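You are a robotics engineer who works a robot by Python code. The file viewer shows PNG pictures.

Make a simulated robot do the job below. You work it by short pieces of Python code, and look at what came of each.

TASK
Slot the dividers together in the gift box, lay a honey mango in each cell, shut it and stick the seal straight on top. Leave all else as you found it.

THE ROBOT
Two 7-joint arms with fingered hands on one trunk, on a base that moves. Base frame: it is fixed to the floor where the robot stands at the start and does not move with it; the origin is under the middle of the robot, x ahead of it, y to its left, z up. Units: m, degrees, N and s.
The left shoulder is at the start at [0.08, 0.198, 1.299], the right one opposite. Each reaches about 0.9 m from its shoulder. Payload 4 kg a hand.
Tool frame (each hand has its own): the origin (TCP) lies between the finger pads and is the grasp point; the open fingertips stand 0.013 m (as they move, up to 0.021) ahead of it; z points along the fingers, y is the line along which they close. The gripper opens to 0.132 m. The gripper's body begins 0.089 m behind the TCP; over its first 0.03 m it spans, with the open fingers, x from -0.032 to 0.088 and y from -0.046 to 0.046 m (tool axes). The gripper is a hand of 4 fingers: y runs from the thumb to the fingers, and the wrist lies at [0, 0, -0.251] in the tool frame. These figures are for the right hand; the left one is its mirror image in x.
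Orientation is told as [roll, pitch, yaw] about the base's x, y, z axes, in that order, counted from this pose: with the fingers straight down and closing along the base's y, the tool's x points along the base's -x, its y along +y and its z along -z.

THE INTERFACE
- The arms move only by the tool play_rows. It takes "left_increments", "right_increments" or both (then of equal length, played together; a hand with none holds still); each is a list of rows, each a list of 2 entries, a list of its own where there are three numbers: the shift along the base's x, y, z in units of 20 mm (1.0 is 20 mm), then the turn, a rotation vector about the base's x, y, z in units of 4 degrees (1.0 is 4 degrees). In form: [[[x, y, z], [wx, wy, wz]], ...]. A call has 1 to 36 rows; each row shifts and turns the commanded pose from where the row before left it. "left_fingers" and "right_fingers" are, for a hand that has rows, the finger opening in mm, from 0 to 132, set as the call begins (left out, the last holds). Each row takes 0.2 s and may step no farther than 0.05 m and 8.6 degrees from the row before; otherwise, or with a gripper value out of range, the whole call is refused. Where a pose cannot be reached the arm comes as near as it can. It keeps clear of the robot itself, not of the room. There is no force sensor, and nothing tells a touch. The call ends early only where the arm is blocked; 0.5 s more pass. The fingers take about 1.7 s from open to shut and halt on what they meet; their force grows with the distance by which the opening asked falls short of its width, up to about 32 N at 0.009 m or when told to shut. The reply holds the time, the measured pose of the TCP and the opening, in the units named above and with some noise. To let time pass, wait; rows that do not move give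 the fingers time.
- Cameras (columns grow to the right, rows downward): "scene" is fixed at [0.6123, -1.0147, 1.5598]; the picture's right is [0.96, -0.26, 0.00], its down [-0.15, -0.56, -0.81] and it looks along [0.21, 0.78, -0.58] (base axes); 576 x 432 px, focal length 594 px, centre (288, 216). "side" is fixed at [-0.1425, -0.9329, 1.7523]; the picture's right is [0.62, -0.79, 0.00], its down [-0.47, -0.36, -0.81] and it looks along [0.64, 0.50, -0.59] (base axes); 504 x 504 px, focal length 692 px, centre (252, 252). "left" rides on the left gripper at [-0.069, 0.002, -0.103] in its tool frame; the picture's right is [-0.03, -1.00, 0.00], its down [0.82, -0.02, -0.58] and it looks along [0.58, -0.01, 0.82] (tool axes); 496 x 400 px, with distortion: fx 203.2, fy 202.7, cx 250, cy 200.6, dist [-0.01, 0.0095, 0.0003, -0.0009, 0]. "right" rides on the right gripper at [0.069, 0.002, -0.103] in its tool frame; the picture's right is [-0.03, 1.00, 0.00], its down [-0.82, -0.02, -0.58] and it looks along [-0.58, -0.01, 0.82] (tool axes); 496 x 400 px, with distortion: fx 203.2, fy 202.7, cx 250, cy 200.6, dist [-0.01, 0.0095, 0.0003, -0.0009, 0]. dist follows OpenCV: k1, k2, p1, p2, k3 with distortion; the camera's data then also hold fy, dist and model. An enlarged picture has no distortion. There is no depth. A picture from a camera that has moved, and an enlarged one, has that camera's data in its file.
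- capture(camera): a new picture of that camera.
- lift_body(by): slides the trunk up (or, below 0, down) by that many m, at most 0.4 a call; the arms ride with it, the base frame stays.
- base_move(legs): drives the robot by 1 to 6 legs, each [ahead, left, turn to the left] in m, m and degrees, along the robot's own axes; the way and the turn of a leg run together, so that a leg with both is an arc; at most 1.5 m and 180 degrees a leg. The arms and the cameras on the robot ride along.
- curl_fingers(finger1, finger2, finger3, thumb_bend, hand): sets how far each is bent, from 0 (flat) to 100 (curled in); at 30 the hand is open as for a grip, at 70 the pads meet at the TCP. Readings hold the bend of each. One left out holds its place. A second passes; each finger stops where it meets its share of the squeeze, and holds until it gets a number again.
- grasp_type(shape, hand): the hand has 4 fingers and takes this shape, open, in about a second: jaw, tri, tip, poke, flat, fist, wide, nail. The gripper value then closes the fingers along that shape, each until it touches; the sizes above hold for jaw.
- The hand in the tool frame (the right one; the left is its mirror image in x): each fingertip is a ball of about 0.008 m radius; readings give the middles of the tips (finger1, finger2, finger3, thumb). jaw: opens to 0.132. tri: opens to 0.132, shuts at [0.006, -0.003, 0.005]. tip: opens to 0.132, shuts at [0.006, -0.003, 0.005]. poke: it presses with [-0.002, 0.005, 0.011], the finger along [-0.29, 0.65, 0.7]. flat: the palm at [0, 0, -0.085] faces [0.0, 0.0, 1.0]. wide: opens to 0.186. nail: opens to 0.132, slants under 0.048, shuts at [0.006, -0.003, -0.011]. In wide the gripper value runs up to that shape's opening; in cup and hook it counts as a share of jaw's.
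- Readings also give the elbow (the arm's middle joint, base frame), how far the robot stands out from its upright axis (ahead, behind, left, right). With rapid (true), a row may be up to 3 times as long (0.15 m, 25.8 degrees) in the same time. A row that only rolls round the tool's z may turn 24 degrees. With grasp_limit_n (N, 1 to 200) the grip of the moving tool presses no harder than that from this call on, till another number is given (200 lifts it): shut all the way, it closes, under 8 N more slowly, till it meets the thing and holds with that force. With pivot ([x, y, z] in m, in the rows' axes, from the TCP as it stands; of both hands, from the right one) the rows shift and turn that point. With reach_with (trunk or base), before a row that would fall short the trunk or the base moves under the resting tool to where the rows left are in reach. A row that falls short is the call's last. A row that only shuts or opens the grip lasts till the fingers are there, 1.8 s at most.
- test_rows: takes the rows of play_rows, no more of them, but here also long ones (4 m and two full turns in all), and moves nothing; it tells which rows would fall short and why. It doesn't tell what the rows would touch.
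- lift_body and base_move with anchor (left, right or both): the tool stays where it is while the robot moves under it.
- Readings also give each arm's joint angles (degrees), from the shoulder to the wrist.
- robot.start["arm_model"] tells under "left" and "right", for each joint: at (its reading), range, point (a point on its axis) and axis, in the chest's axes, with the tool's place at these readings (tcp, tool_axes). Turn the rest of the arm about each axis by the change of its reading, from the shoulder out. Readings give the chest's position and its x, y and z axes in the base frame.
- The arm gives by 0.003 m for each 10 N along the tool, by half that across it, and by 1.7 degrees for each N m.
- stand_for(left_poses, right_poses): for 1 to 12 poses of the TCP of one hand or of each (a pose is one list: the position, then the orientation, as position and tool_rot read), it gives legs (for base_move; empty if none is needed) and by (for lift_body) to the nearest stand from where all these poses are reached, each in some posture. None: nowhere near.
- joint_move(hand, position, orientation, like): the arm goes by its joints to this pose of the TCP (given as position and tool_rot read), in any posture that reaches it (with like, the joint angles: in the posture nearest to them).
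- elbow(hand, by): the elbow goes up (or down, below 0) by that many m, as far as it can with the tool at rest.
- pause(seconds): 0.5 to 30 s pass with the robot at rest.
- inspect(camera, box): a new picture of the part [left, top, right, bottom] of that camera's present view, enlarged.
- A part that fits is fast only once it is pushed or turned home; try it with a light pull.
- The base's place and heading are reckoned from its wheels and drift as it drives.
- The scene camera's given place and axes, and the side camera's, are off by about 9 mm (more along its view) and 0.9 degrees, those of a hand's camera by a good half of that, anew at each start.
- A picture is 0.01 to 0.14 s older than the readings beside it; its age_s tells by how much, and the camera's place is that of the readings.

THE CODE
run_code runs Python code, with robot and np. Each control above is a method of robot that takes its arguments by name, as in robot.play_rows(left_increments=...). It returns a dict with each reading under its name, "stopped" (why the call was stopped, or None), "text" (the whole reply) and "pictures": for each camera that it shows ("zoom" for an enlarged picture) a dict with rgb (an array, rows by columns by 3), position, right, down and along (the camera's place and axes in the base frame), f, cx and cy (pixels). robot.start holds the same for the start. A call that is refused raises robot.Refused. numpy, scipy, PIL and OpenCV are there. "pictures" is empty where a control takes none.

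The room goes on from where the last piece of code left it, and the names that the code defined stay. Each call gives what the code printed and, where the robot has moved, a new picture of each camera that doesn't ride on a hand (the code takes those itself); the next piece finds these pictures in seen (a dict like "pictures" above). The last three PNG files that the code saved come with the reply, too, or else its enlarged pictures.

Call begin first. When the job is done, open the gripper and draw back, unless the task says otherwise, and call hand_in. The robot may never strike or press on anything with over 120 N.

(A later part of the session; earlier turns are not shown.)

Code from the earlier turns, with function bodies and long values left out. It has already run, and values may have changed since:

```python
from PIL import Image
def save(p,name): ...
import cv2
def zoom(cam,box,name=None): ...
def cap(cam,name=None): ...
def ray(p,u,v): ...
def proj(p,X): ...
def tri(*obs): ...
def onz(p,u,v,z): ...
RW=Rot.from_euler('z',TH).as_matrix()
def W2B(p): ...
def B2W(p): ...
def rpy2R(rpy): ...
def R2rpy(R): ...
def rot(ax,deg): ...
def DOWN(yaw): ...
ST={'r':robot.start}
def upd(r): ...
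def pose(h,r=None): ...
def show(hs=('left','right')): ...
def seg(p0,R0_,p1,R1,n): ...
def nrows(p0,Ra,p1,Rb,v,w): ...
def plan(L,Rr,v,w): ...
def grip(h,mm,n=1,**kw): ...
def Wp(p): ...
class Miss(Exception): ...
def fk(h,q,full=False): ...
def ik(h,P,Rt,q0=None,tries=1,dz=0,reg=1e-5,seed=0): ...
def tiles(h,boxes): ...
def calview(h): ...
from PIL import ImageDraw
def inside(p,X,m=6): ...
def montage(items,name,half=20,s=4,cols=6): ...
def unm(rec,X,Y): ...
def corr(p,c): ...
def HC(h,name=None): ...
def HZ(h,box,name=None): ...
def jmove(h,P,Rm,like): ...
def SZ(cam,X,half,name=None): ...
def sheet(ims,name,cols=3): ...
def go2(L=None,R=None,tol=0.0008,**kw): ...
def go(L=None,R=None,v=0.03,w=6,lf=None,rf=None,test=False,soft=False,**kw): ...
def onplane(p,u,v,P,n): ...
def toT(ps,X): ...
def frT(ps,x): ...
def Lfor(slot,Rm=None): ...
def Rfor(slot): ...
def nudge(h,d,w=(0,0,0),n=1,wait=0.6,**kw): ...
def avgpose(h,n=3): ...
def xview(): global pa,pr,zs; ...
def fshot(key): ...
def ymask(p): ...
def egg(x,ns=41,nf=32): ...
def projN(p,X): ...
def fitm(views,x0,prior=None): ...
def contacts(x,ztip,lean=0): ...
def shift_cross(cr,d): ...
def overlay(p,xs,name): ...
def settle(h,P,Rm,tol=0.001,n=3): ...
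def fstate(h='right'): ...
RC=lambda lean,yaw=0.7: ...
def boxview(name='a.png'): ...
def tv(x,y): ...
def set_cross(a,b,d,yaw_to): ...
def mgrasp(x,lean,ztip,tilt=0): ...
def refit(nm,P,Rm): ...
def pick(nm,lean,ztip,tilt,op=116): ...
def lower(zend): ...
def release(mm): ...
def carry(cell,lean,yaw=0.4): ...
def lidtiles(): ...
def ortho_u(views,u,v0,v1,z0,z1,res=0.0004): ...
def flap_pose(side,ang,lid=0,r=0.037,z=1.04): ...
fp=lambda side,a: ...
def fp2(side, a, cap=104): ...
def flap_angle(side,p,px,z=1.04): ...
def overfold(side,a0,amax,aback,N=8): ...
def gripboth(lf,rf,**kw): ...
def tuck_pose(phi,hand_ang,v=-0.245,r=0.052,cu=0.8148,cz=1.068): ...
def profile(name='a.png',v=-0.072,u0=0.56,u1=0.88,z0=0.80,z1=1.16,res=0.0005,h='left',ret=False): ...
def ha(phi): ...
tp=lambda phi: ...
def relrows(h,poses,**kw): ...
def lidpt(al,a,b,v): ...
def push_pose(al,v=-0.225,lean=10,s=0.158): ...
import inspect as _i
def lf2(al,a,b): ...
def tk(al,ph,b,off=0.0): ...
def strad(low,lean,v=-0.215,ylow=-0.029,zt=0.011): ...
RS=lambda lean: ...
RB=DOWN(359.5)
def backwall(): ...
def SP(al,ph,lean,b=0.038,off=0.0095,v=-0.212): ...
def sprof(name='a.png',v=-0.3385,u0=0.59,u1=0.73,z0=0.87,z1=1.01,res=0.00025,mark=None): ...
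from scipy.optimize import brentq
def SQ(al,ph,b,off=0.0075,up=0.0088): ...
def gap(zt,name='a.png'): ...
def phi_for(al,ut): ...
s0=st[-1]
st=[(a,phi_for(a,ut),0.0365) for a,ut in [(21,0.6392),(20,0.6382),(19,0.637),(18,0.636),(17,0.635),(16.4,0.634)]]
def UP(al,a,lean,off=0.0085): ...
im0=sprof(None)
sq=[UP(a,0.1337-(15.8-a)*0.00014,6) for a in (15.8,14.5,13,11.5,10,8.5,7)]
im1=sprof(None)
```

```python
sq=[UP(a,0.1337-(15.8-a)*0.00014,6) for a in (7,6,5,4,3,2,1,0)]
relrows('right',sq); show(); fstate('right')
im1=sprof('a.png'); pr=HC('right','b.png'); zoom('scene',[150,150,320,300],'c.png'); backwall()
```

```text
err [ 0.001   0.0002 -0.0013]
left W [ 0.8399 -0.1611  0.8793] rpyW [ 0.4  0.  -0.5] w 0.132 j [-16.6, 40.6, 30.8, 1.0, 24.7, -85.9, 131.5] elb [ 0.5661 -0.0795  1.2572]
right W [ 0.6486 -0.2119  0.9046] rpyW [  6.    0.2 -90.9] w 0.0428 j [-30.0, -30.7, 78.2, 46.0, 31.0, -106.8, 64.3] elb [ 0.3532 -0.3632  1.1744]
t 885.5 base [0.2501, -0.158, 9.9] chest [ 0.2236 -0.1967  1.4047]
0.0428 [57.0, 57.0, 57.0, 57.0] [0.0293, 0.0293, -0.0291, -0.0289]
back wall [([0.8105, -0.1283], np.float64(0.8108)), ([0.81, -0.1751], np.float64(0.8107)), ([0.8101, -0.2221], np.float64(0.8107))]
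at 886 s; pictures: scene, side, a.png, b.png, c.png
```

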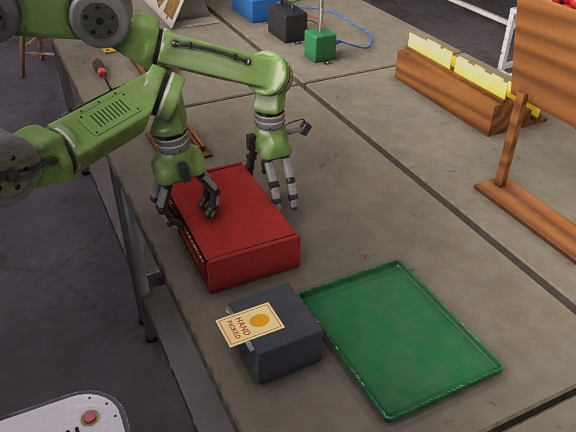

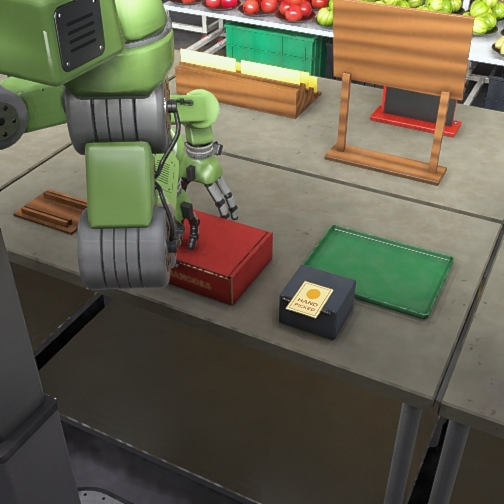

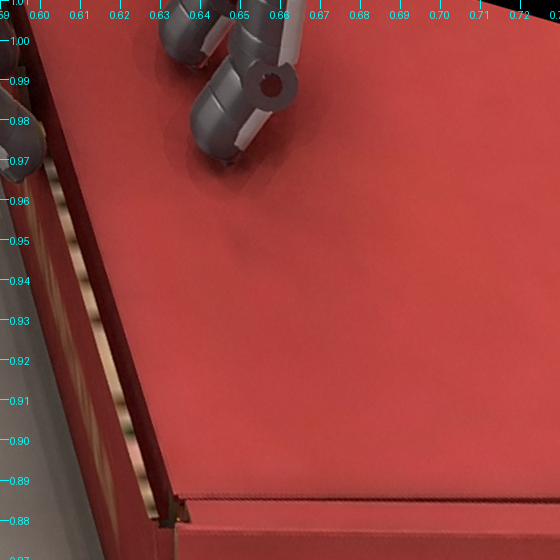

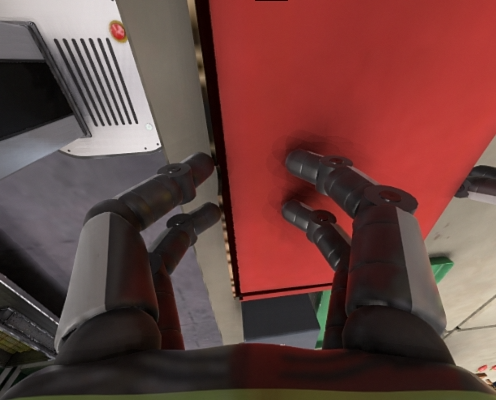

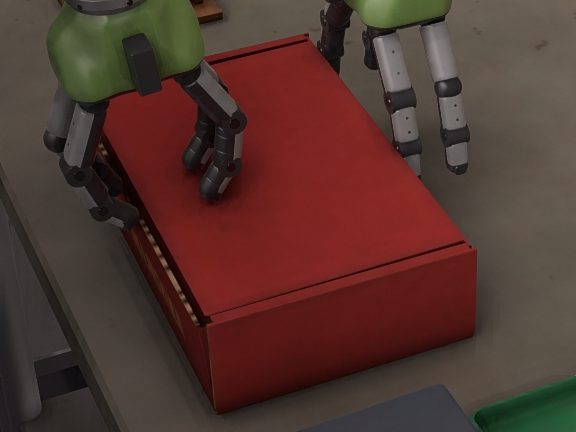

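```python
nudge('right',[0,0,-0.0015],n=2); fstate('right'); im0=sprof(None)
nudge('right',[0,0,0.008],n=5); im1=sprof(None)
nudge('right',[0,0,0.012],n=4); upd(robot.pause(seconds=2)); im2=sprof(None); show()
sheet([im0,im1,im2],'a.png',3); zoom('scene',[150,150,320,300],'c.png')
```

```text
0.041 [57.0, 57.0, 57.0, 58.0] [0.0293, 0.029, -0.0287, -0.0298]
left W [ 0.84   -0.161   0.8792] rpyW [ 0.4  0.  -0.5] w 0.1321 j [-16.6, 40.6, 31.0, 0.9, 24.7, -85.9, 131.5] elb [ 0.5719 -0.0792  1.2587]
right W [ 0.6479 -0.2119  0.9242] rpyW [  6.    0.2 -90.9] w 0.0434 j [-29.9, -32.1, 81.3, 46.6, 32.6, -110.0, 65.8] elb [ 0.349  -0.3662  1.1814]
t 892.7 base [0.2501, -0.158, 9.9] chest [ 0.2238 -0.1966  1.4047]
at 893 s; pictures: scene, side, a.png, c.png
```

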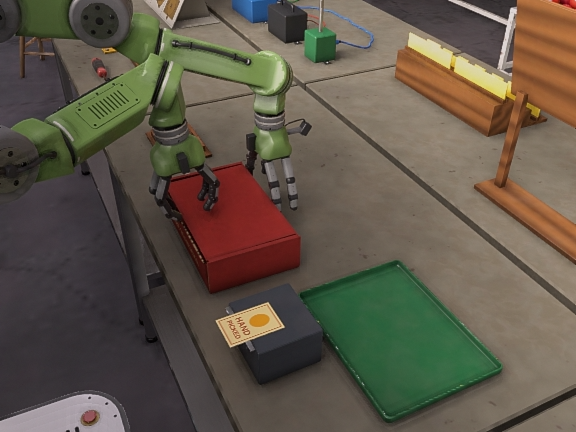

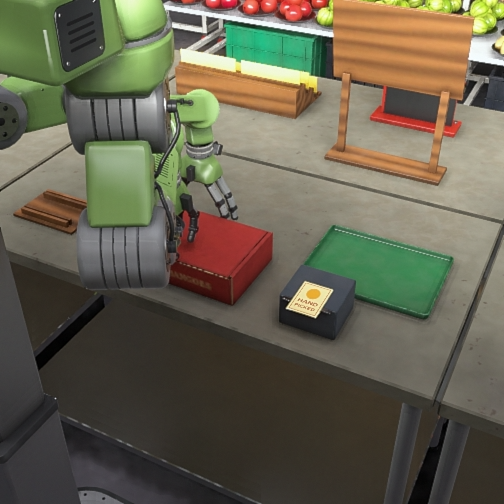

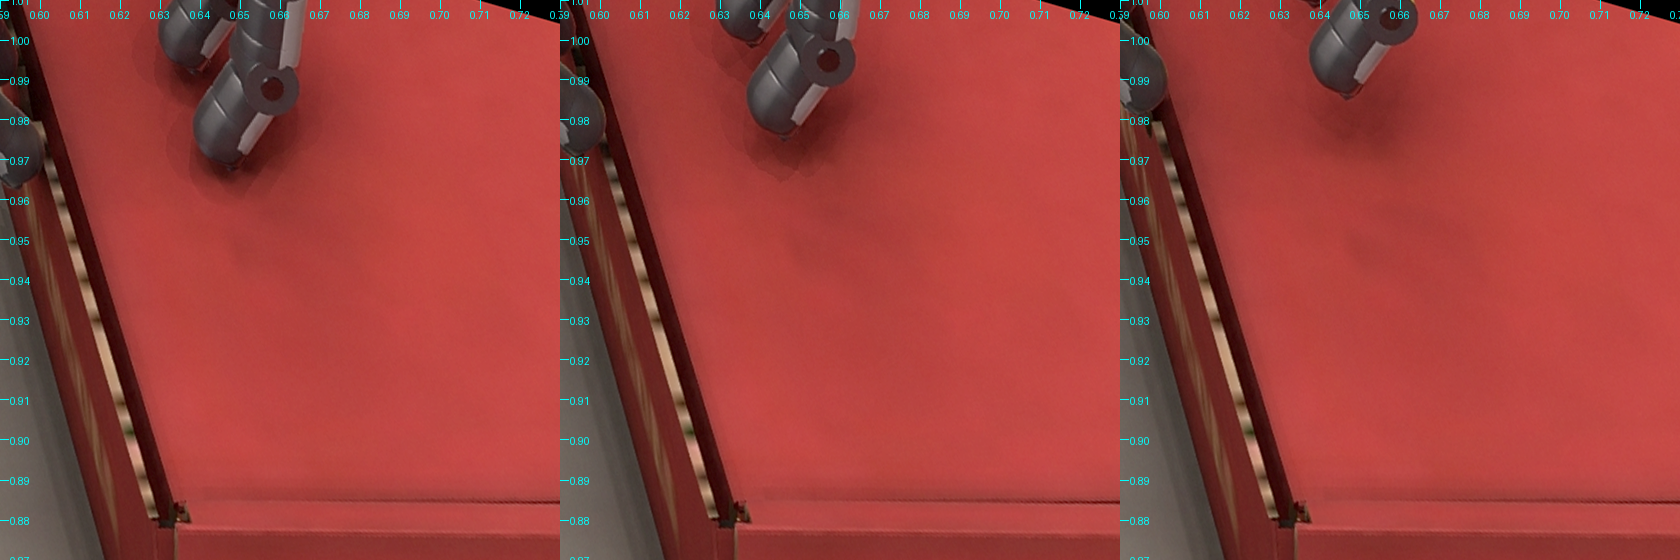

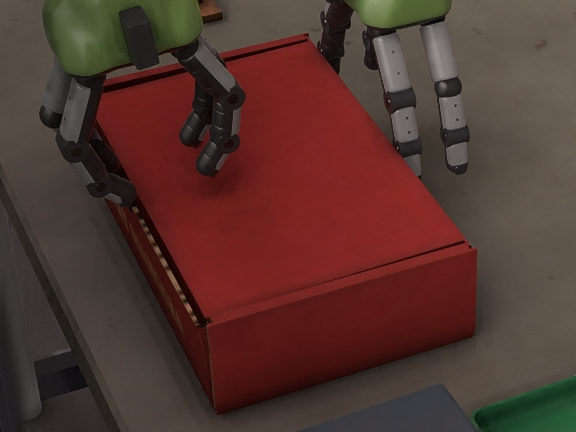

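```python
go(L=[([0.856,-0.16,0.885],RB),([0.858,-0.16,0.945],RB),([0.85,-0.04,0.96],RB),([0.78,0.06,0.99],RB)],v=0.02)
go(R=[([0.66,-0.2125,0.97],RS(6)),([0.70,-0.21,0.99],DOWN(-45)),([0.715,-0.2075,1.0],DOWN(0))],rf=132)
upd(robot.pause(seconds=1)); show(); pr=HC('right','a.png'); zoom('scene',[150,150,340,390],'c.png')
```

```text
left W [0.7794 0.0577 0.9912] rpyW [-0.4 -0.2 -0.6] w 0.1319 j [7.4, 1.3, 87.7, 2.3, 36.4, -110.9, 118.4] elb [0.4712 0.0229 1.2724]
right W [ 0.7156 -0.2064  0.9996] rpyW [ 0.3 -0.1 -0.1] w 0.132 j [-24.6, -6.1, 73.2, 37.9, 48.7, -132.4, -17.1] elb [ 0.4358 -0.3324  1.2077]
t 902.9 base [0.2501, -0.158, 9.9] chest [ 0.2221 -0.1959  1.406 ]
at 903 s; pictures: scene, side, a.png, c.png
```

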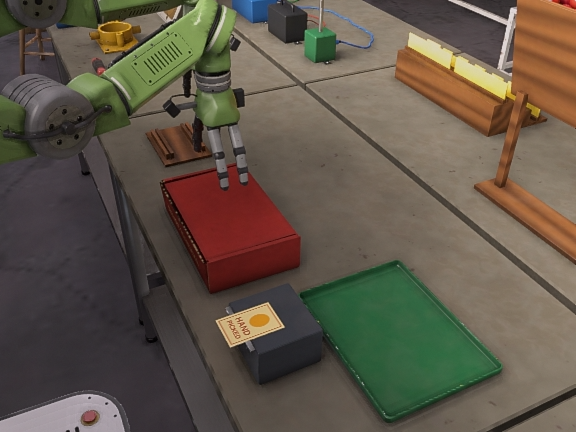

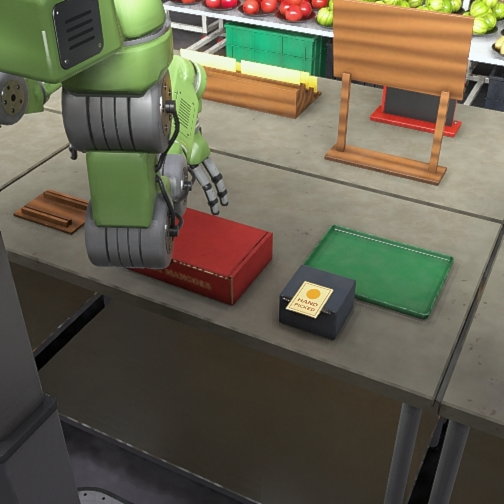

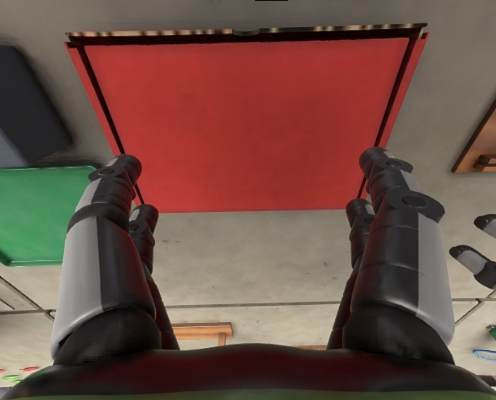

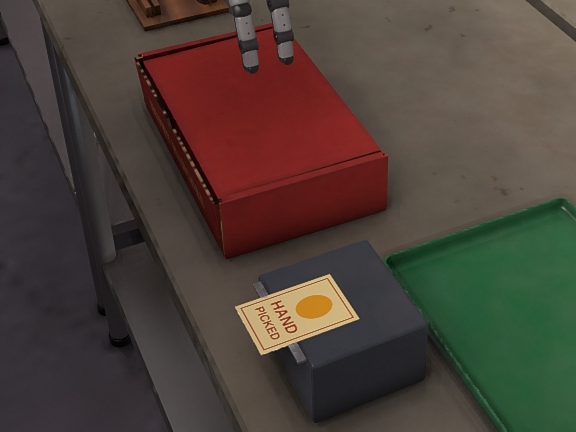

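```python
def topo(h,z,u0,u1,v0,v1,res=0.0004,name='a.png',gain=3.3,draw=None):
    p=HC(h); cs=np.array([proj(p,[u,v,z]) for u in(u0,u1) for v in(v0,v1)])
    x0,y0=np.clip(cs.min(0),0,[490,394]).astype(int);x1,y1=np.clip(cs.max(0),6,[496,400]).astype(int);xm=(x0+x1)//2;ym=(y0+y1)//2
    views=[p]+[HZ(h,[int(a) for a in b]) for b in([x0,y0,xm+3,ym+3],[xm-3,y0,x1,ym+3],[x0,ym-3,xm+3,y1],[xm-3,ym-3,x1,y1])]
    us=np.arange(u1,u0,-res);vs=np.arange(v1,v0,-res);U,V=np.meshgrid(us,vs,indexing='ij');X=np.stack([U,V,0*U+z],-1).reshape(-1,3)
    o=np.zeros((*U.shape,3),np.uint8)
    for q in views[1:]:
        c=projN(q,X).reshape(*U.shape,2).astype(np.float32)-0.5;H,Wd=q['rgb'].shape[:2];m=(c[...,0]>0)&(c[...,0]<Wd-1)&(c[...,1]>0)&(c[...,1]<H-1)
        o[m]=cv2.remap(q['rgb'],c[...,0],c[...,1],cv2.INTER_LINEAR)[m]
    im=Image.fromarray(np.clip(o.astype(float)**0.8*gain,0,255).astype(np.uint8));d=ImageDraw.Draw(im)
    for v_ in np.arange(np.ceil(v0/0.02)*0.02,v1,0.02): x=(v1-v_)/res;d.line([(x,0),(x,8)],fill=(0,255,255));d.text((x-12,9),f'{v_:.2f}',fill=(0,255,255))
    for u_ in np.arange(np.ceil(u0/0.02)*0.02,u1,0.02): y=(u1-u_)/res;d.line([(0,y),(8,y)],fill=(0,255,255));d.text((10,y-5),f'{u_:.2f}',fill=(0,255,255))
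    if name: im.save(name)
    return o,us,vs
o,us,vs=topo('right',0.894,0.61,0.83,-0.37,-0.04)
go(R=[([0.70,-0.35,1.0],DOWN(0)),([0.675,-0.518,0.975],DOWN(0))]); upd(robot.pause(seconds=1)); show()
pr=HC('right','b.png'); o2,us2,vs2=topo('right',0.895,0.585,0.755,-0.60,-0.44,res=0.00025,name='c.png',gain=3.0)
```

```text
OFF right [-0.0016 -0.0036  0.0015] 0.4
left W [0.7794 0.0589 0.9901] rpyW [-0.4 -0.2 -0.6] w 0.1319 j [7.4, 1.5, 87.5, 1.5, 35.9, -109.8, 117.8] elb [0.47   0.0205 1.2777]
right W [ 0.6735 -0.5197  0.9776] rpyW [0.1 0.3 0. ] w 0.132 j [18.3, -22.0, 73.7, 54.2, 50.1, -134.5, -58.5] elb [ 0.3833 -0.4248  1.179 ]
t 906.5 base [0.2501, -0.158, 9.9] chest [ 0.2209 -0.1954  1.4111]
at 906 s; pictures: scene, side, a.png, b.png, c.png
```

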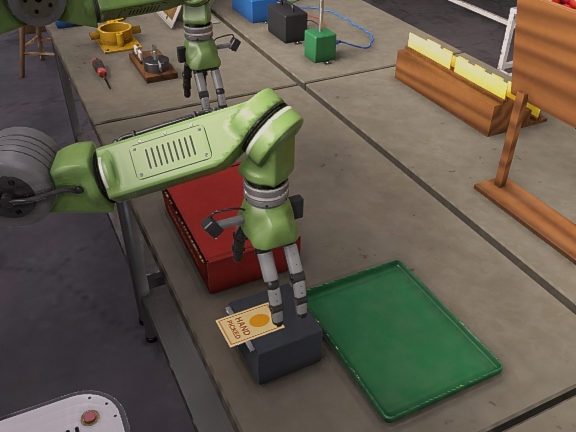

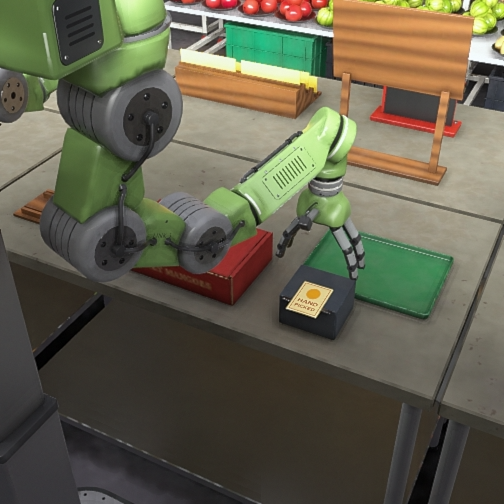

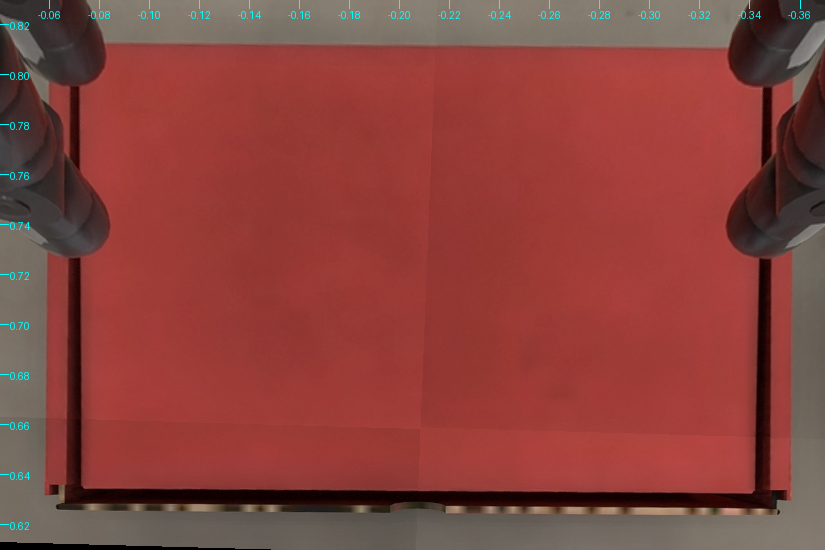

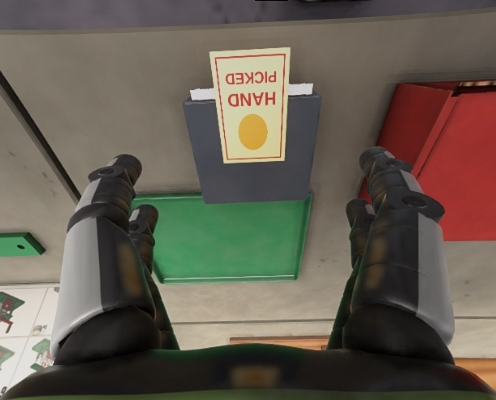

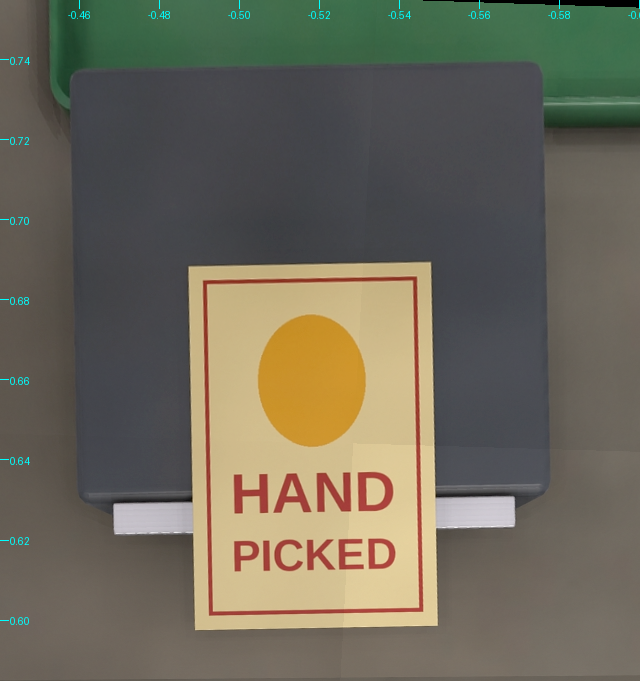

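```python
def RP(th,yaw=0): return rot('z',yaw)@rot('y',-(90-th))@DOWN(-90)
cz=B2W(ST['r']['chest position'])[2]
for du,dv in ((-0.12,0),(-0.12,-0.08),(-0.07,0)):
  for Z in (1.40,1.30,1.20):
    print('du',du,dv,'Z',Z)
    q0=[-10,-20,40,60,0,30,60]
    for nm,h,P,Rm,q0 in [('pick','right',[0.603,-0.519,0.895],RP(0,1),[10,-20,30,60,0,30,90]),('place','right',[0.685,-0.208,0.93],RP(25),[-30,-20,40,70,0,-30,70]),('press','left',[0.76,-0.208,0.90],rot('x',-30)@DOWN(270),[10,30,20,30,60,-90,40])]:
        q,e=ik(h,np.array(P)-[du,dv,0],Rm,q0=q0,dz=Z-cz,tries=3); print('  ',nm,q.round(0),round(e,4))
```

```text
du -0.12 0 Z 1.4
   pick [ 37. -22.  22.  61. -72.  54.  33.] 0.0
   place [-34. -17.  33.  71. -41. -45.  73.] 0.0
   press [ -8.  64. -12.  19.  55. -82.  21.] 0.0024
du -0.12 0 Z 1.3
   pick [ 37. -40.  40.  76. -85.  47.  56.] 0.0
   place [-34. -24.  47.  79. -26. -58.  60.] 0.0
   press [  -8.   42.   26.   25.   63. -106.   42.] 0.0
du -0.12 0 Z 1.2
   pick [ 37. -55.  60.  83. -99.  44.  76.] 0.0
   place [-34. -26.  60.  84. -15. -72.  54.] 0.0
   press [  -8.   41.   41.   21.   71. -120.   54.] 0.0
du -0.12 -0.08 Z 1.4
   pick [ 16. -27.  19.  68. -42.  40.  17.] 0.0
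   place [-44.  -6.  30.  62. -45. -54.  85.] 0.0
   press [ -0.  57.  -3.  20.  58. -90.  19.] 0.0
du -0.12 -0.08 Z 1.3
   pick [ 16. -43.  34.  84. -58.  26.  42.] 0.0
   place [-44. -13.  44.  71. -31. -65.  72.] 0.0
   press [  -0.   39.   29.   25.   67. -113.   39.] 0.0
du -0.12 -0.08 Z 1.2
   pick [ 16. -65.  65.  85. -77.  21.  66.] 0.0
   place [-44. -15.  56.  75. -21. -78.  65.] 0.0
   press [  -0.   38.   46.   19.   75. -125.   51.] 0.0
du -0.07 0 Z 1.4
   pick [ 46. -29.  22.  66. -82.  64.  34.] 0.0
   place [-39. -25.  35.  78. -43. -50.  79.] 0.0
   press [ -9.  29.  24.  33.  60. -98.  35.] 0.0
du -0.07 0 Z 1.3
   pick [ 46. -45.  37.  83. -92.  58.  55.] 0.0
   place [-39. -32.  48.  87. -28. -62.  67.] 0.0
   press [  -9.   22.   42.   35.   68. -115.   50.] 0.0
du -0.07 0 Z 1.2
   pick [  46.  -58.   52.   94. -103.   55.   73.] 0.0
   place [-39. -35.  59.  93. -17. -76.  59.] 0.0
   press [  -9.   23.   59.   26.   75. -126.   62.] 0.0
at 906 s; pictures: none, as the robot has not moved
```

```python
go(L=([0.79,0.12,1.02],DOWN(0)),R=([0.69,-0.45,1.02],DOWN(0)))
r=upd(robot.base_move(legs=[[-0.12,-0.10,0]])); print(r['stopped']); show()
for Z in (1.40,1.35):
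    cz=B2W(ST['r']['chest position'])[2]
    for P in ([0.54,-0.519,1.02],[0.54,-0.519,0.895],[0.603,-0.519,0.895]):
        q,e=ik('right',np.array(P),RP(0,1),q0=[16,-27,19,68,-42,40,17],dz=Z-cz); print(Z,P,q.round(0),round(e,4))
```

```text
None
left W [0.6687 0.0181 1.0222] rpyW [0.1 0.1 0. ] w 0.1319 j [14.1, 8.5, 78.2, 9.7, 40.0, -118.6, 116.3] elb [ 0.3675 -0.052   1.2746]
right W [ 0.5702 -0.551   1.019 ] rpyW [-0.2 -0.3 -0.2] w 0.132 j [7.6, -24.1, 83.0, 50.2, 53.4, -139.6, -44.3] elb [ 0.2744 -0.5094  1.2022]
t 910.0 base [0.1488, -0.2753, 9.9] chest [ 0.101  -0.2996  1.4145]
1.4 [0.54, -0.519, 1.02] [ 13. -57.  35.  96. -50.  25.  35.] 0.0
1.4 [0.54, -0.519, 0.895] [ 13. -36.  18.  75. -36.  42.  10.] 0.0
1.4 [0.603, -0.519, 0.895] [  9. -28.  18.  69. -29.  37.   7.] 0.0
1.35 [0.54, -0.519, 1.02] [ 13. -65.  44. 101. -61.  21.  49.] 0.0
1.35 [0.54, -0.519, 0.895] [ 13. -44.  23.  85. -40.  34.  19.] 0.0
1.35 [0.603, -0.519, 0.895] [  9. -35.  24.  79. -32.  28.  16.] 0.0
at 910 s; pictures: scene, side
```

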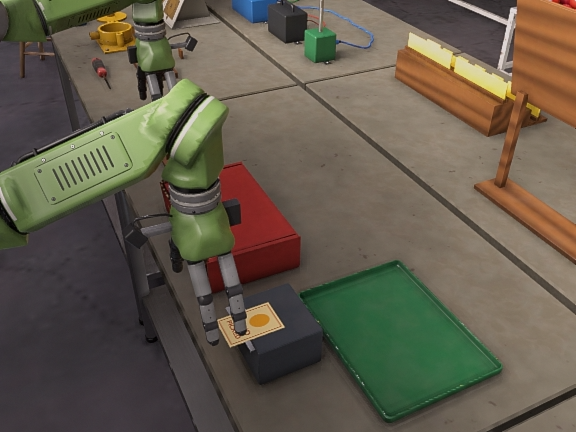

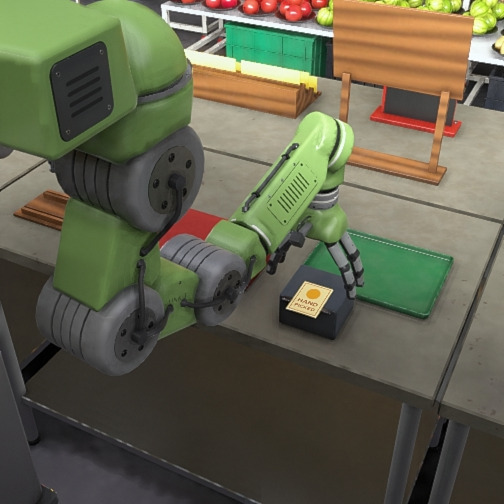

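```python
go(R=[([0.60,-0.50,1.04],rot('y',-15)@DOWN(-45)),([0.62,-0.50,1.05],RP(50))],rf=30); show()
q,e=ik('right',np.array([0.61,-0.519,1.03]),RP(0,1),q0=[9,-45,30,88,-40,25,25]); print(q.round(0),e)
jmove('right',np.array([0.61,-0.519,1.03]),RP(0,1),q); show()
```

```text
OFF right [ 0.0024  0.0012 -0.0014] 0.4
left W [0.6711 0.0215 1.0196] rpyW [-0.   0.1 -0. ] w 0.1319 j [14.1, 8.6, 78.2, 8.8, 39.4, -117.5, 115.7] elb [ 0.3714 -0.0526  1.2781]
right W [ 0.6224 -0.4988  1.0486] rpyW [ 40.   -0.3 -89.8] w 0.0293 j [0.6, -50.8, 78.2, 81.2, 23.7, -81.1, 21.9] elb [ 0.157  -0.4942  1.1783]
t 914.3 base [0.1489, -0.2751, 9.9] chest [ 0.1016 -0.2969  1.4174]
[  9. -46.  38.  86. -45.  18.  35.] 3.586332653003505e-06
Traceback (most recent call last):
  File "code148", line 3, in <module>
    jmove('right',np.array([0.61,-0.519,1.03]),RP(0,1),q); show()
    ~~~~~^^^^^^^^^^^^^^^^^^^^^^^^^^^^^^^^^^^^^^^^^^^^^^^^
  File "code21", line 3, in jmove
    r=upd(robot.joint_move(hand=h,position=W2B(P).tolist(),orientation=R2rpy(RW@Rm).tolist(),like=[float(x) for x in like]))
          ~~~~~~~~~~~~~~~~^^^^^^^^^^^^^^^^^^^^^^^^^^^^^^^^^^^^^^^^^^^^^^^^^^^^^^^^^^^^^^^^^^^^^^^^^^^^^^^^^^^^^^^^^^^^^^^^^
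Refused: it found no way there; nothing moved
at 914 s; pictures: scene, side
```

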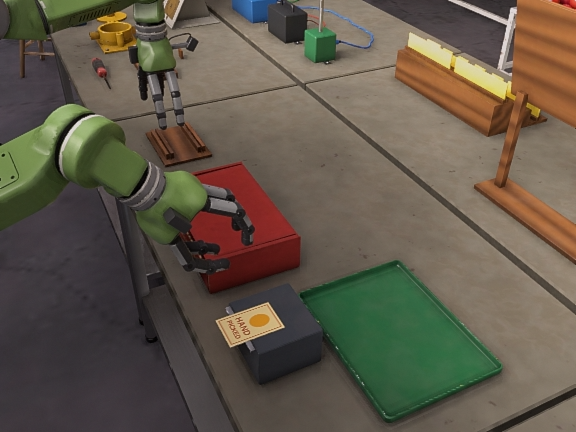

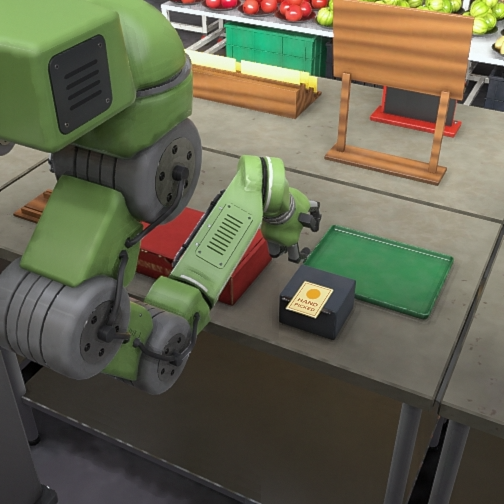

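```python
for wps in ([([0.62,-0.51,1.04],RP(25,1)),([0.61,-0.519,1.03],RP(0,1))],
            [([0.58,-0.51,0.99],RP(25,1)),([0.565,-0.519,0.93],RP(0,1)),([0.565,-0.519,0.895],RP(0,1)),([0.603,-0.519,0.895],RP(0,1))],
            [([0.66,-0.45,1.04],RP(25,1)),([0.68,-0.45,1.03],RP(0,1))]):
    go(R=wps,test=True); print('--')
r=robot.stand_for(right_poses=[W2B(np.array(P)).tolist()+R2rpy(RW@RP(0,1)).tolist() for P in ([0.565,-0.519,0.895],[0.603,-0.519,0.895],[0.59,-0.519,0.96])]); print(r['text'])
```

```text
right hand would fall short: row 10 (row 10: the arm would meet the robot's body; short by 0.003 m and 5.0 degrees; the last pose is in reach with the trunk moved by -0.2 m; with reach_with the robot looks for a place from which the rows are in reach)
--
right hand would fall short: row 7, 8, 9, 10 (row 7: the arm would meet the robot's body; short by 0.012 m and 5.0 degrees; another posture of the arm reaches the last pose; with reach_with the robot looks for a place from which the rows are in reach)
--
every row is in reach
--
legs: [[0.0, -0.075, 0.0]]
by: -0.1
at 914 s; pictures: scene, side
```

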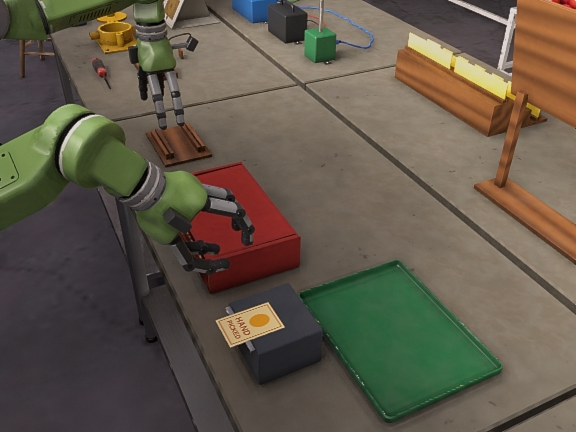

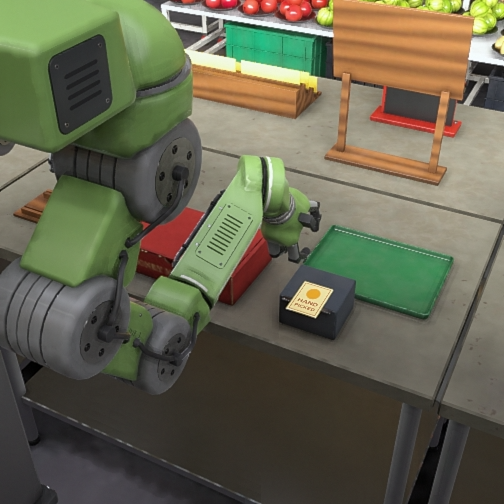

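```python
go(L=([0.67,0.10,1.10],DOWN(0)),R=([0.66,-0.45,1.10],RP(45)))
r=upd(robot.base_move(legs=[[-0.04,-0.10,0]])); print(r['stopped'])
r=upd(robot.lift_body(by=-0.07)); show()
wps=[([0.62,-0.53,1.02],RP(25,1)),([0.61,-0.519,1.01],RP(0,1)),([0.56,-0.519,0.98],RP(0,1)),([0.56,-0.519,0.895],RP(0,1)),([0.603,-0.519,0.895],RP(0,1))]
go(R=wps,test=True)
```

```text
None
left W [ 0.6275 -0.0026  1.0292] rpyW [ 0.1  0.  -0.2] w 0.1319 j [22.5, 19.2, 75.6, 10.5, 48.9, -133.0, 116.8] elb [ 0.3426 -0.1172  1.2371]
right W [ 0.6149 -0.5515  1.0317] rpyW [ 45.    0.2 -90. ] w 0.0293 j [-8.4, -46.2, 83.3, 77.1, 17.7, -82.2, 31.4] elb [ 0.145  -0.5946  1.1173]
t 918.9 base [0.1264, -0.3779, 9.7] chest [ 0.0598 -0.3971  1.3454]
every row is in reach
at 919 s; pictures: scene, side
```

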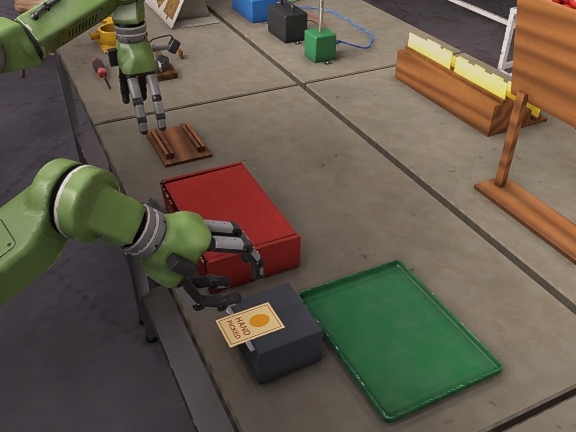

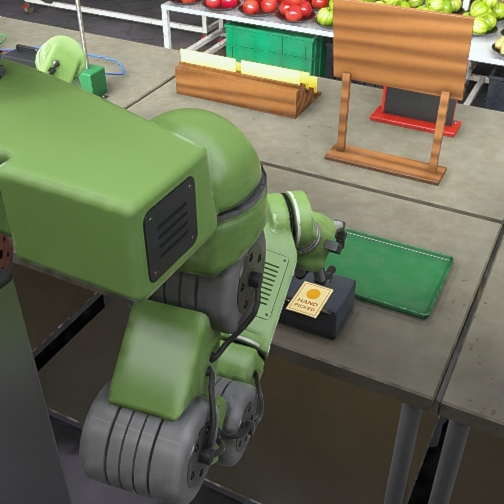

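```python
go(R=wps[:2]+[([0.56,-0.519,0.97],RP(0,1))],w=4); upd(robot.pause(seconds=0.8)); show()
p1=HC('right','a.png'); SZ('scene',[0.62,-0.52,0.93],60,'b.png')
```

```text
left W [ 0.6265 -0.0022  1.0294] rpyW [ 0.1  0.  -0.2] w 0.1319 j [22.4, 19.2, 75.5, 10.5, 48.8, -132.9, 116.8] elb [ 0.3419 -0.1179  1.2371]
right W [ 0.5611 -0.5184  0.97  ] rpyW [ 90.1  -0.  -89.2] w 0.0293 j [-23.0, -29.8, 6.7, 108.6, -94.9, -25.7, 108.8] elb [ 0.028  -0.6368  1.0289]
t 923.3 base [0.1264, -0.3779, 9.7] chest [ 0.0597 -0.3967  1.3454]
at 923 s; pictures: scene, side, a.png, b.png
```

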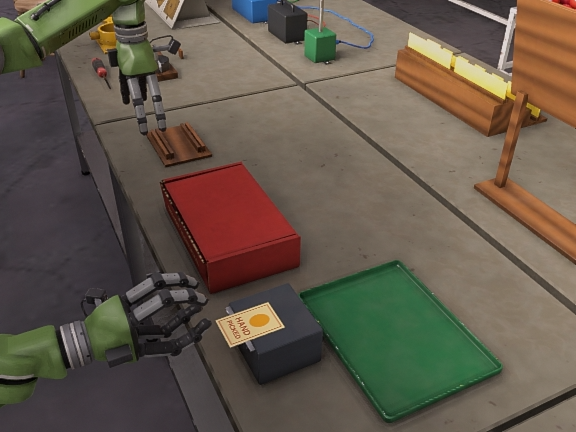

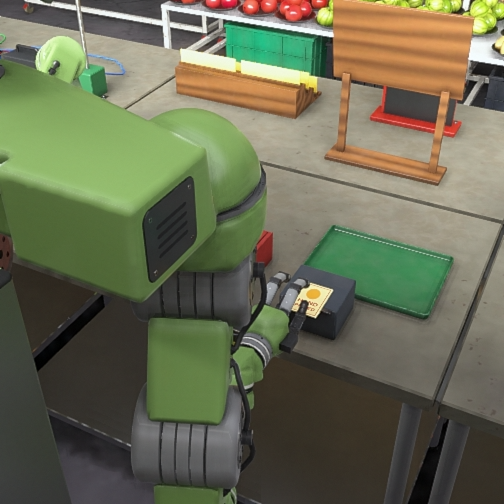

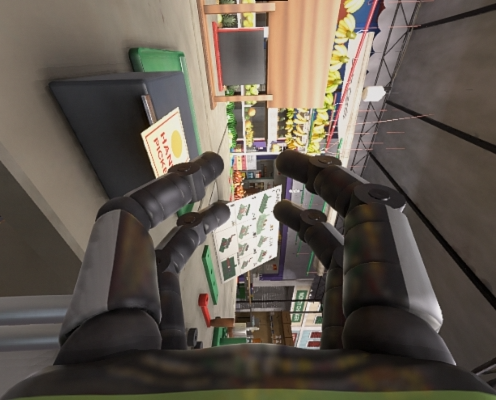

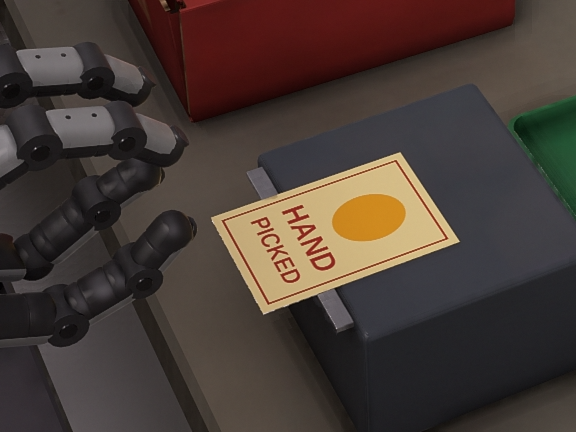

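```python
pa=HZ('right',[110,80,230,200],'a.png')
go(R=([0.56,-0.519,0.925],RP(0,1)),v=0.015); upd(robot.pause(seconds=0.8)); pb=HZ('right',[160,80,280,200],'b.png')
go(R=([0.56,-0.519,0.895],RP(0,1)),v=0.015); print(settle('right',np.array([0.56,-0.519,0.895]),RP(0,1))); show(); pc=HZ('right',[185,80,315,240],'c.png')
```

```text
[ 0.0006 -0.001   0.0013]
left W [ 0.6265 -0.0022  1.0295] rpyW [ 0.1  0.  -0.2] w 0.1319 j [22.4, 19.2, 75.5, 10.5, 48.8, -132.9, 116.8] elb [ 0.3419 -0.1179  1.2371]
right W [ 0.5606 -0.52    0.8963] rpyW [ 90.1  -0.1 -89.3] w 0.0293 j [-23.1, -20.7, -3.5, 97.1, -118.5, -31.9, 138.0] elb [ 0.0461 -0.6327  1.0207]
t 930.6 base [0.1264, -0.3779, 9.7] chest [ 0.0598 -0.3968  1.3454]
at 931 s; pictures: scene, side, a.png, b.png, c.png
```

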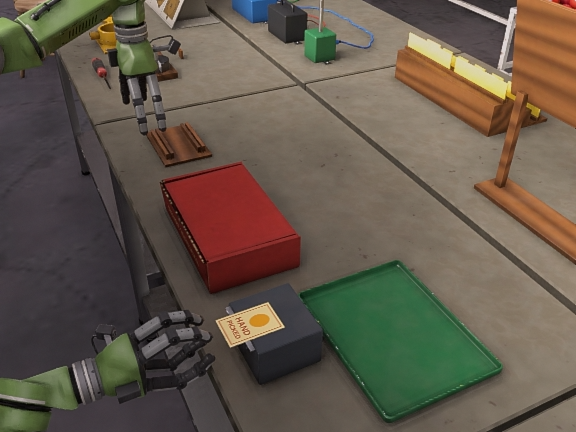

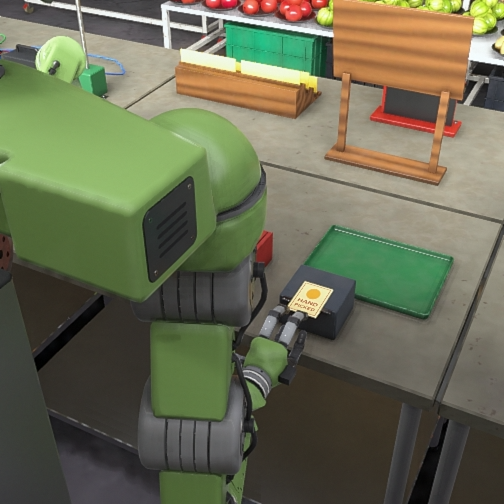

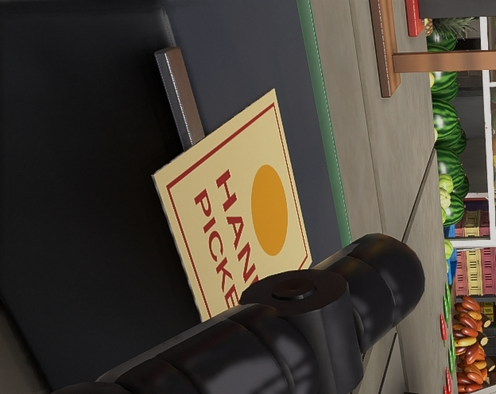

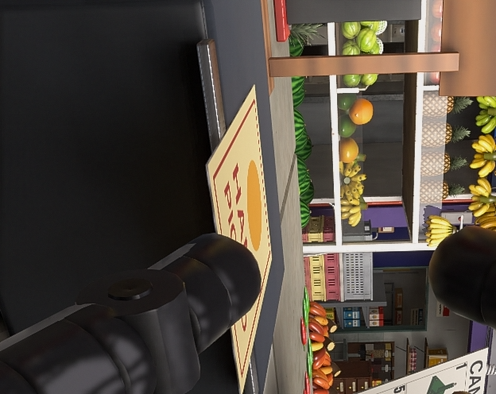

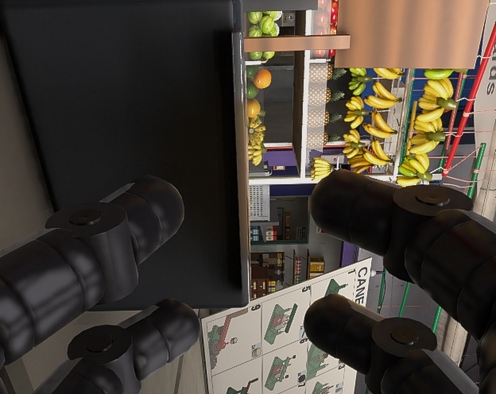

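```python
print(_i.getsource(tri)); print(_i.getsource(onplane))
for nm,a,b in (('fL',(152.5,175),(206.5,164)),('bL',(275,89),(255,85)),('bR',(312,264),(272,260))):
    print(nm,tri([(pa,*a),(pb,*b)]) if True else '', onz(pa,*a,0.895).round(4), onz(pb,*b,0.895).round(4))
print(onz(pc,247,150,0.895), pc['position'])
for X in ([0.598,-0.489,0.895],[0.688,-0.487,0.895],[0.599,-0.549,0.895]): print(proj(pc,X))
```

```text
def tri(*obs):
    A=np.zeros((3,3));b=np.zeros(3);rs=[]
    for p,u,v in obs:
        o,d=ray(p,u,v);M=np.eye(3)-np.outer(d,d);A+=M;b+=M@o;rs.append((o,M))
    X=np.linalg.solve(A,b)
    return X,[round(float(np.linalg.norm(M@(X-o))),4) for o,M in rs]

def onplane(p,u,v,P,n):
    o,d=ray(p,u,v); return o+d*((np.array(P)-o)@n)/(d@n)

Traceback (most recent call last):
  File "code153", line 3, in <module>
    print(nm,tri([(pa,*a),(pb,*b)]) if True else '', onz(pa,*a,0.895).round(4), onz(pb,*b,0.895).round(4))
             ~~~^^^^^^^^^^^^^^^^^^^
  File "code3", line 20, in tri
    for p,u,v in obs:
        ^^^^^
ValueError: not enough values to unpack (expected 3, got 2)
at 931 s; pictures: none, as the robot has not moved
```

```python
for nm,a,b in (('fL',(152.5,175),(206.5,164)),('bL',(275,89),(255,85)),('bR',(312,264),(272,260))):
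    print(nm,tri((pa,*a),(pb,*b)), onz(pa,*a,0.895).round(4), onz(pb,*b,0.895).round(4))
print(pc['position'])
for X in ([0.598,-0.489,0.895],[0.688,-0.487,0.895],[0.599,-0.549,0.895]): print(proj(pc,X))
P,Rm=pose('right')
for t in ST['r']['right_fingertips']: X=P+Rm@np.array(t); print(X.round(4),proj(pc,X))
```

```text
fL (array([ 0.5922, -0.488 ,  0.8966]), [0.0004, 0.0004]) [ 0.5951 -0.4892  0.895 ] [ 0.5998 -0.4895  0.895 ]
bL (array([ 0.6793, -0.4868,  0.897 ]), [0.0004, 0.0004]) [ 0.6856 -0.4882  0.895 ] [ 0.6954 -0.4889  0.895 ]
bR (array([ 0.6793, -0.545 ,  0.8971]), [0.0006, 0.0006]) [ 0.6855 -0.5483  0.895 ] [ 0.6956 -0.5511  0.895 ]
[ 0.4533 -0.4499  0.8967]
[242.55  122.519]
[242.9686  59.9793]
[248.3512 295.12  ]
[ 0.5651 -0.5015  0.9192] [343.278  209.3958]
[ 0.5656 -0.5379  0.919 ] [332.2966 326.6066]
[ 0.5665 -0.5381  0.8744] [176.7617 328.9917]
[ 0.5651 -0.5024  0.8743] [159.586  217.9723]
at 931 s; pictures: none, as the robot has not moved
```

```python
Rk=RP(0,0.6); Pk=np.array([0.5995,-0.5185,0.8955])
go(R=[([0.58,-0.5185,0.8955],Rk),(Pk-[0.003,0,0],Rk)],v=0.008); print(settle('right',Pk,Rk,tol=0.0007))
grip('right',12,n=4); upd(robot.pause(seconds=0.5)); show(); print(ST['r']['right_fingertips'])
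pc=HZ('right',[185,120,315,250],'a.png'); SZ('scene',[0.62,-0.52,0.93],45,'b.png')
```

```text
[-0.0002  0.0003 -0.    ]
left W [ 0.6265 -0.0021  1.0294] rpyW [ 0.1  0.  -0.2] w 0.1319 j [22.4, 19.1, 75.6, 10.5, 48.8, -132.9, 116.8] elb [ 0.3418 -0.117   1.2374]
right W [ 0.5996 -0.5179  0.8957] rpyW [ 90.1  -0.1 -89.3] w 0.0115 j [-19.4, -15.1, -3.0, 92.7, -122.5, -27.4, 138.9] elb [ 0.0749 -0.6128  1.0114]
t 938.2 base [0.1264, -0.3779, 9.7] chest [ 0.06   -0.3967  1.3454]
[[0.0175, 0.0129, 0.0053], [-0.0185, 0.0141, 0.0055], [-0.0182, -0.0145, 0.0054], [0.0183, -0.0144, 0.0045]]
at 938 s; pictures: scene, side, a.png, b.png
```

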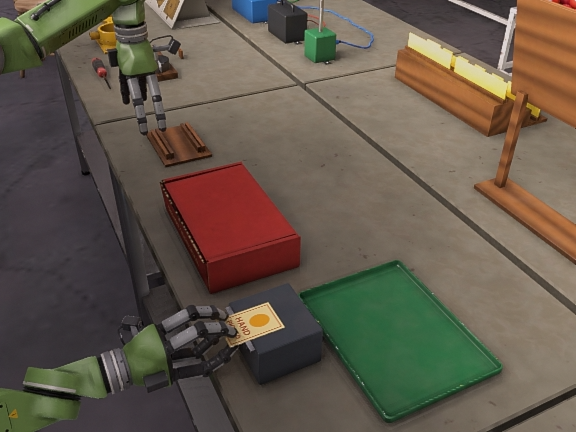

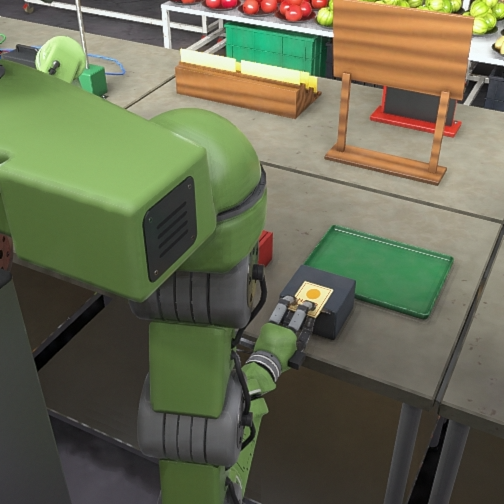

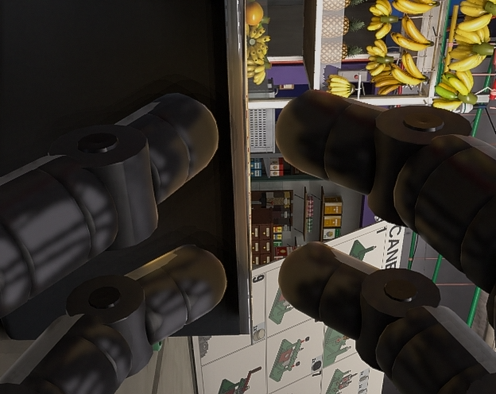

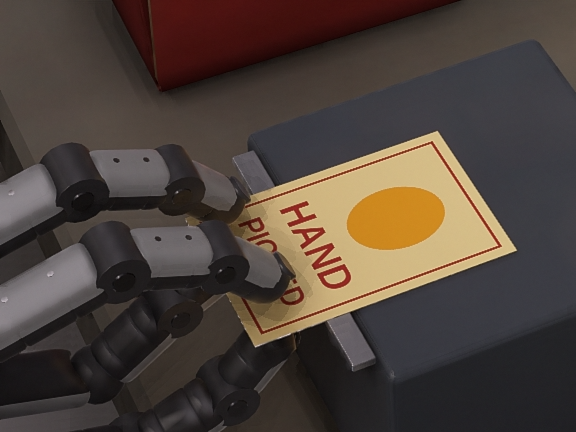

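```python
grip('right',0,n=6,grasp_limit_n=15); upd(robot.pause(seconds=0.6)); print(ST['r']['right_gripper_width'],ST['r']['right_fingertips'])
i0=SZ('scene',[0.63,-0.52,0.93],45)['rgb']; j0=HZ('right',[185,20,315,250])['rgb']
nudge('right',[0,0,0.004],n=4); show(); print(ST['r']['right_fingertips'])
i1=SZ('scene',[0.63,-0.52,0.93],45)['rgb']; j1=HZ('right',[185,20,315,250])['rgb']
sheet([i0,i1],'a.png',2); sheet([j0,j1],'b.png',2)
```

```text
0.0 [[0.0178, 0.0062, 0.0041], [-0.0177, 0.0067, 0.0042], [-0.0176, -0.005, 0.0043], [0.0187, -0.0056, 0.0041]]
left W [ 0.6265 -0.0021  1.0295] rpyW [ 0.1  0.  -0.2] w 0.1319 j [22.4, 19.1, 75.6, 10.5, 48.8, -132.9, 116.8] elb [ 0.3418 -0.117   1.2374]
right W [ 0.6    -0.5175  0.9004] rpyW [ 90.1  -0.1 -89.3] w 0.0 j [-19.3, -15.7, -2.6, 93.5, -121.4, -26.8, 137.3] elb [ 0.0755 -0.6162  1.0114]
t 942.7 base [0.1264, -0.3779, 9.7] chest [ 0.06   -0.3967  1.3454]
[[0.0178, 0.0062, 0.0041], [-0.0177, 0.0067, 0.0042], [-0.0176, -0.005, 0.0043], [0.0187, -0.0056, 0.0041]]
at 943 s; pictures: scene, side, a.png, b.png
```

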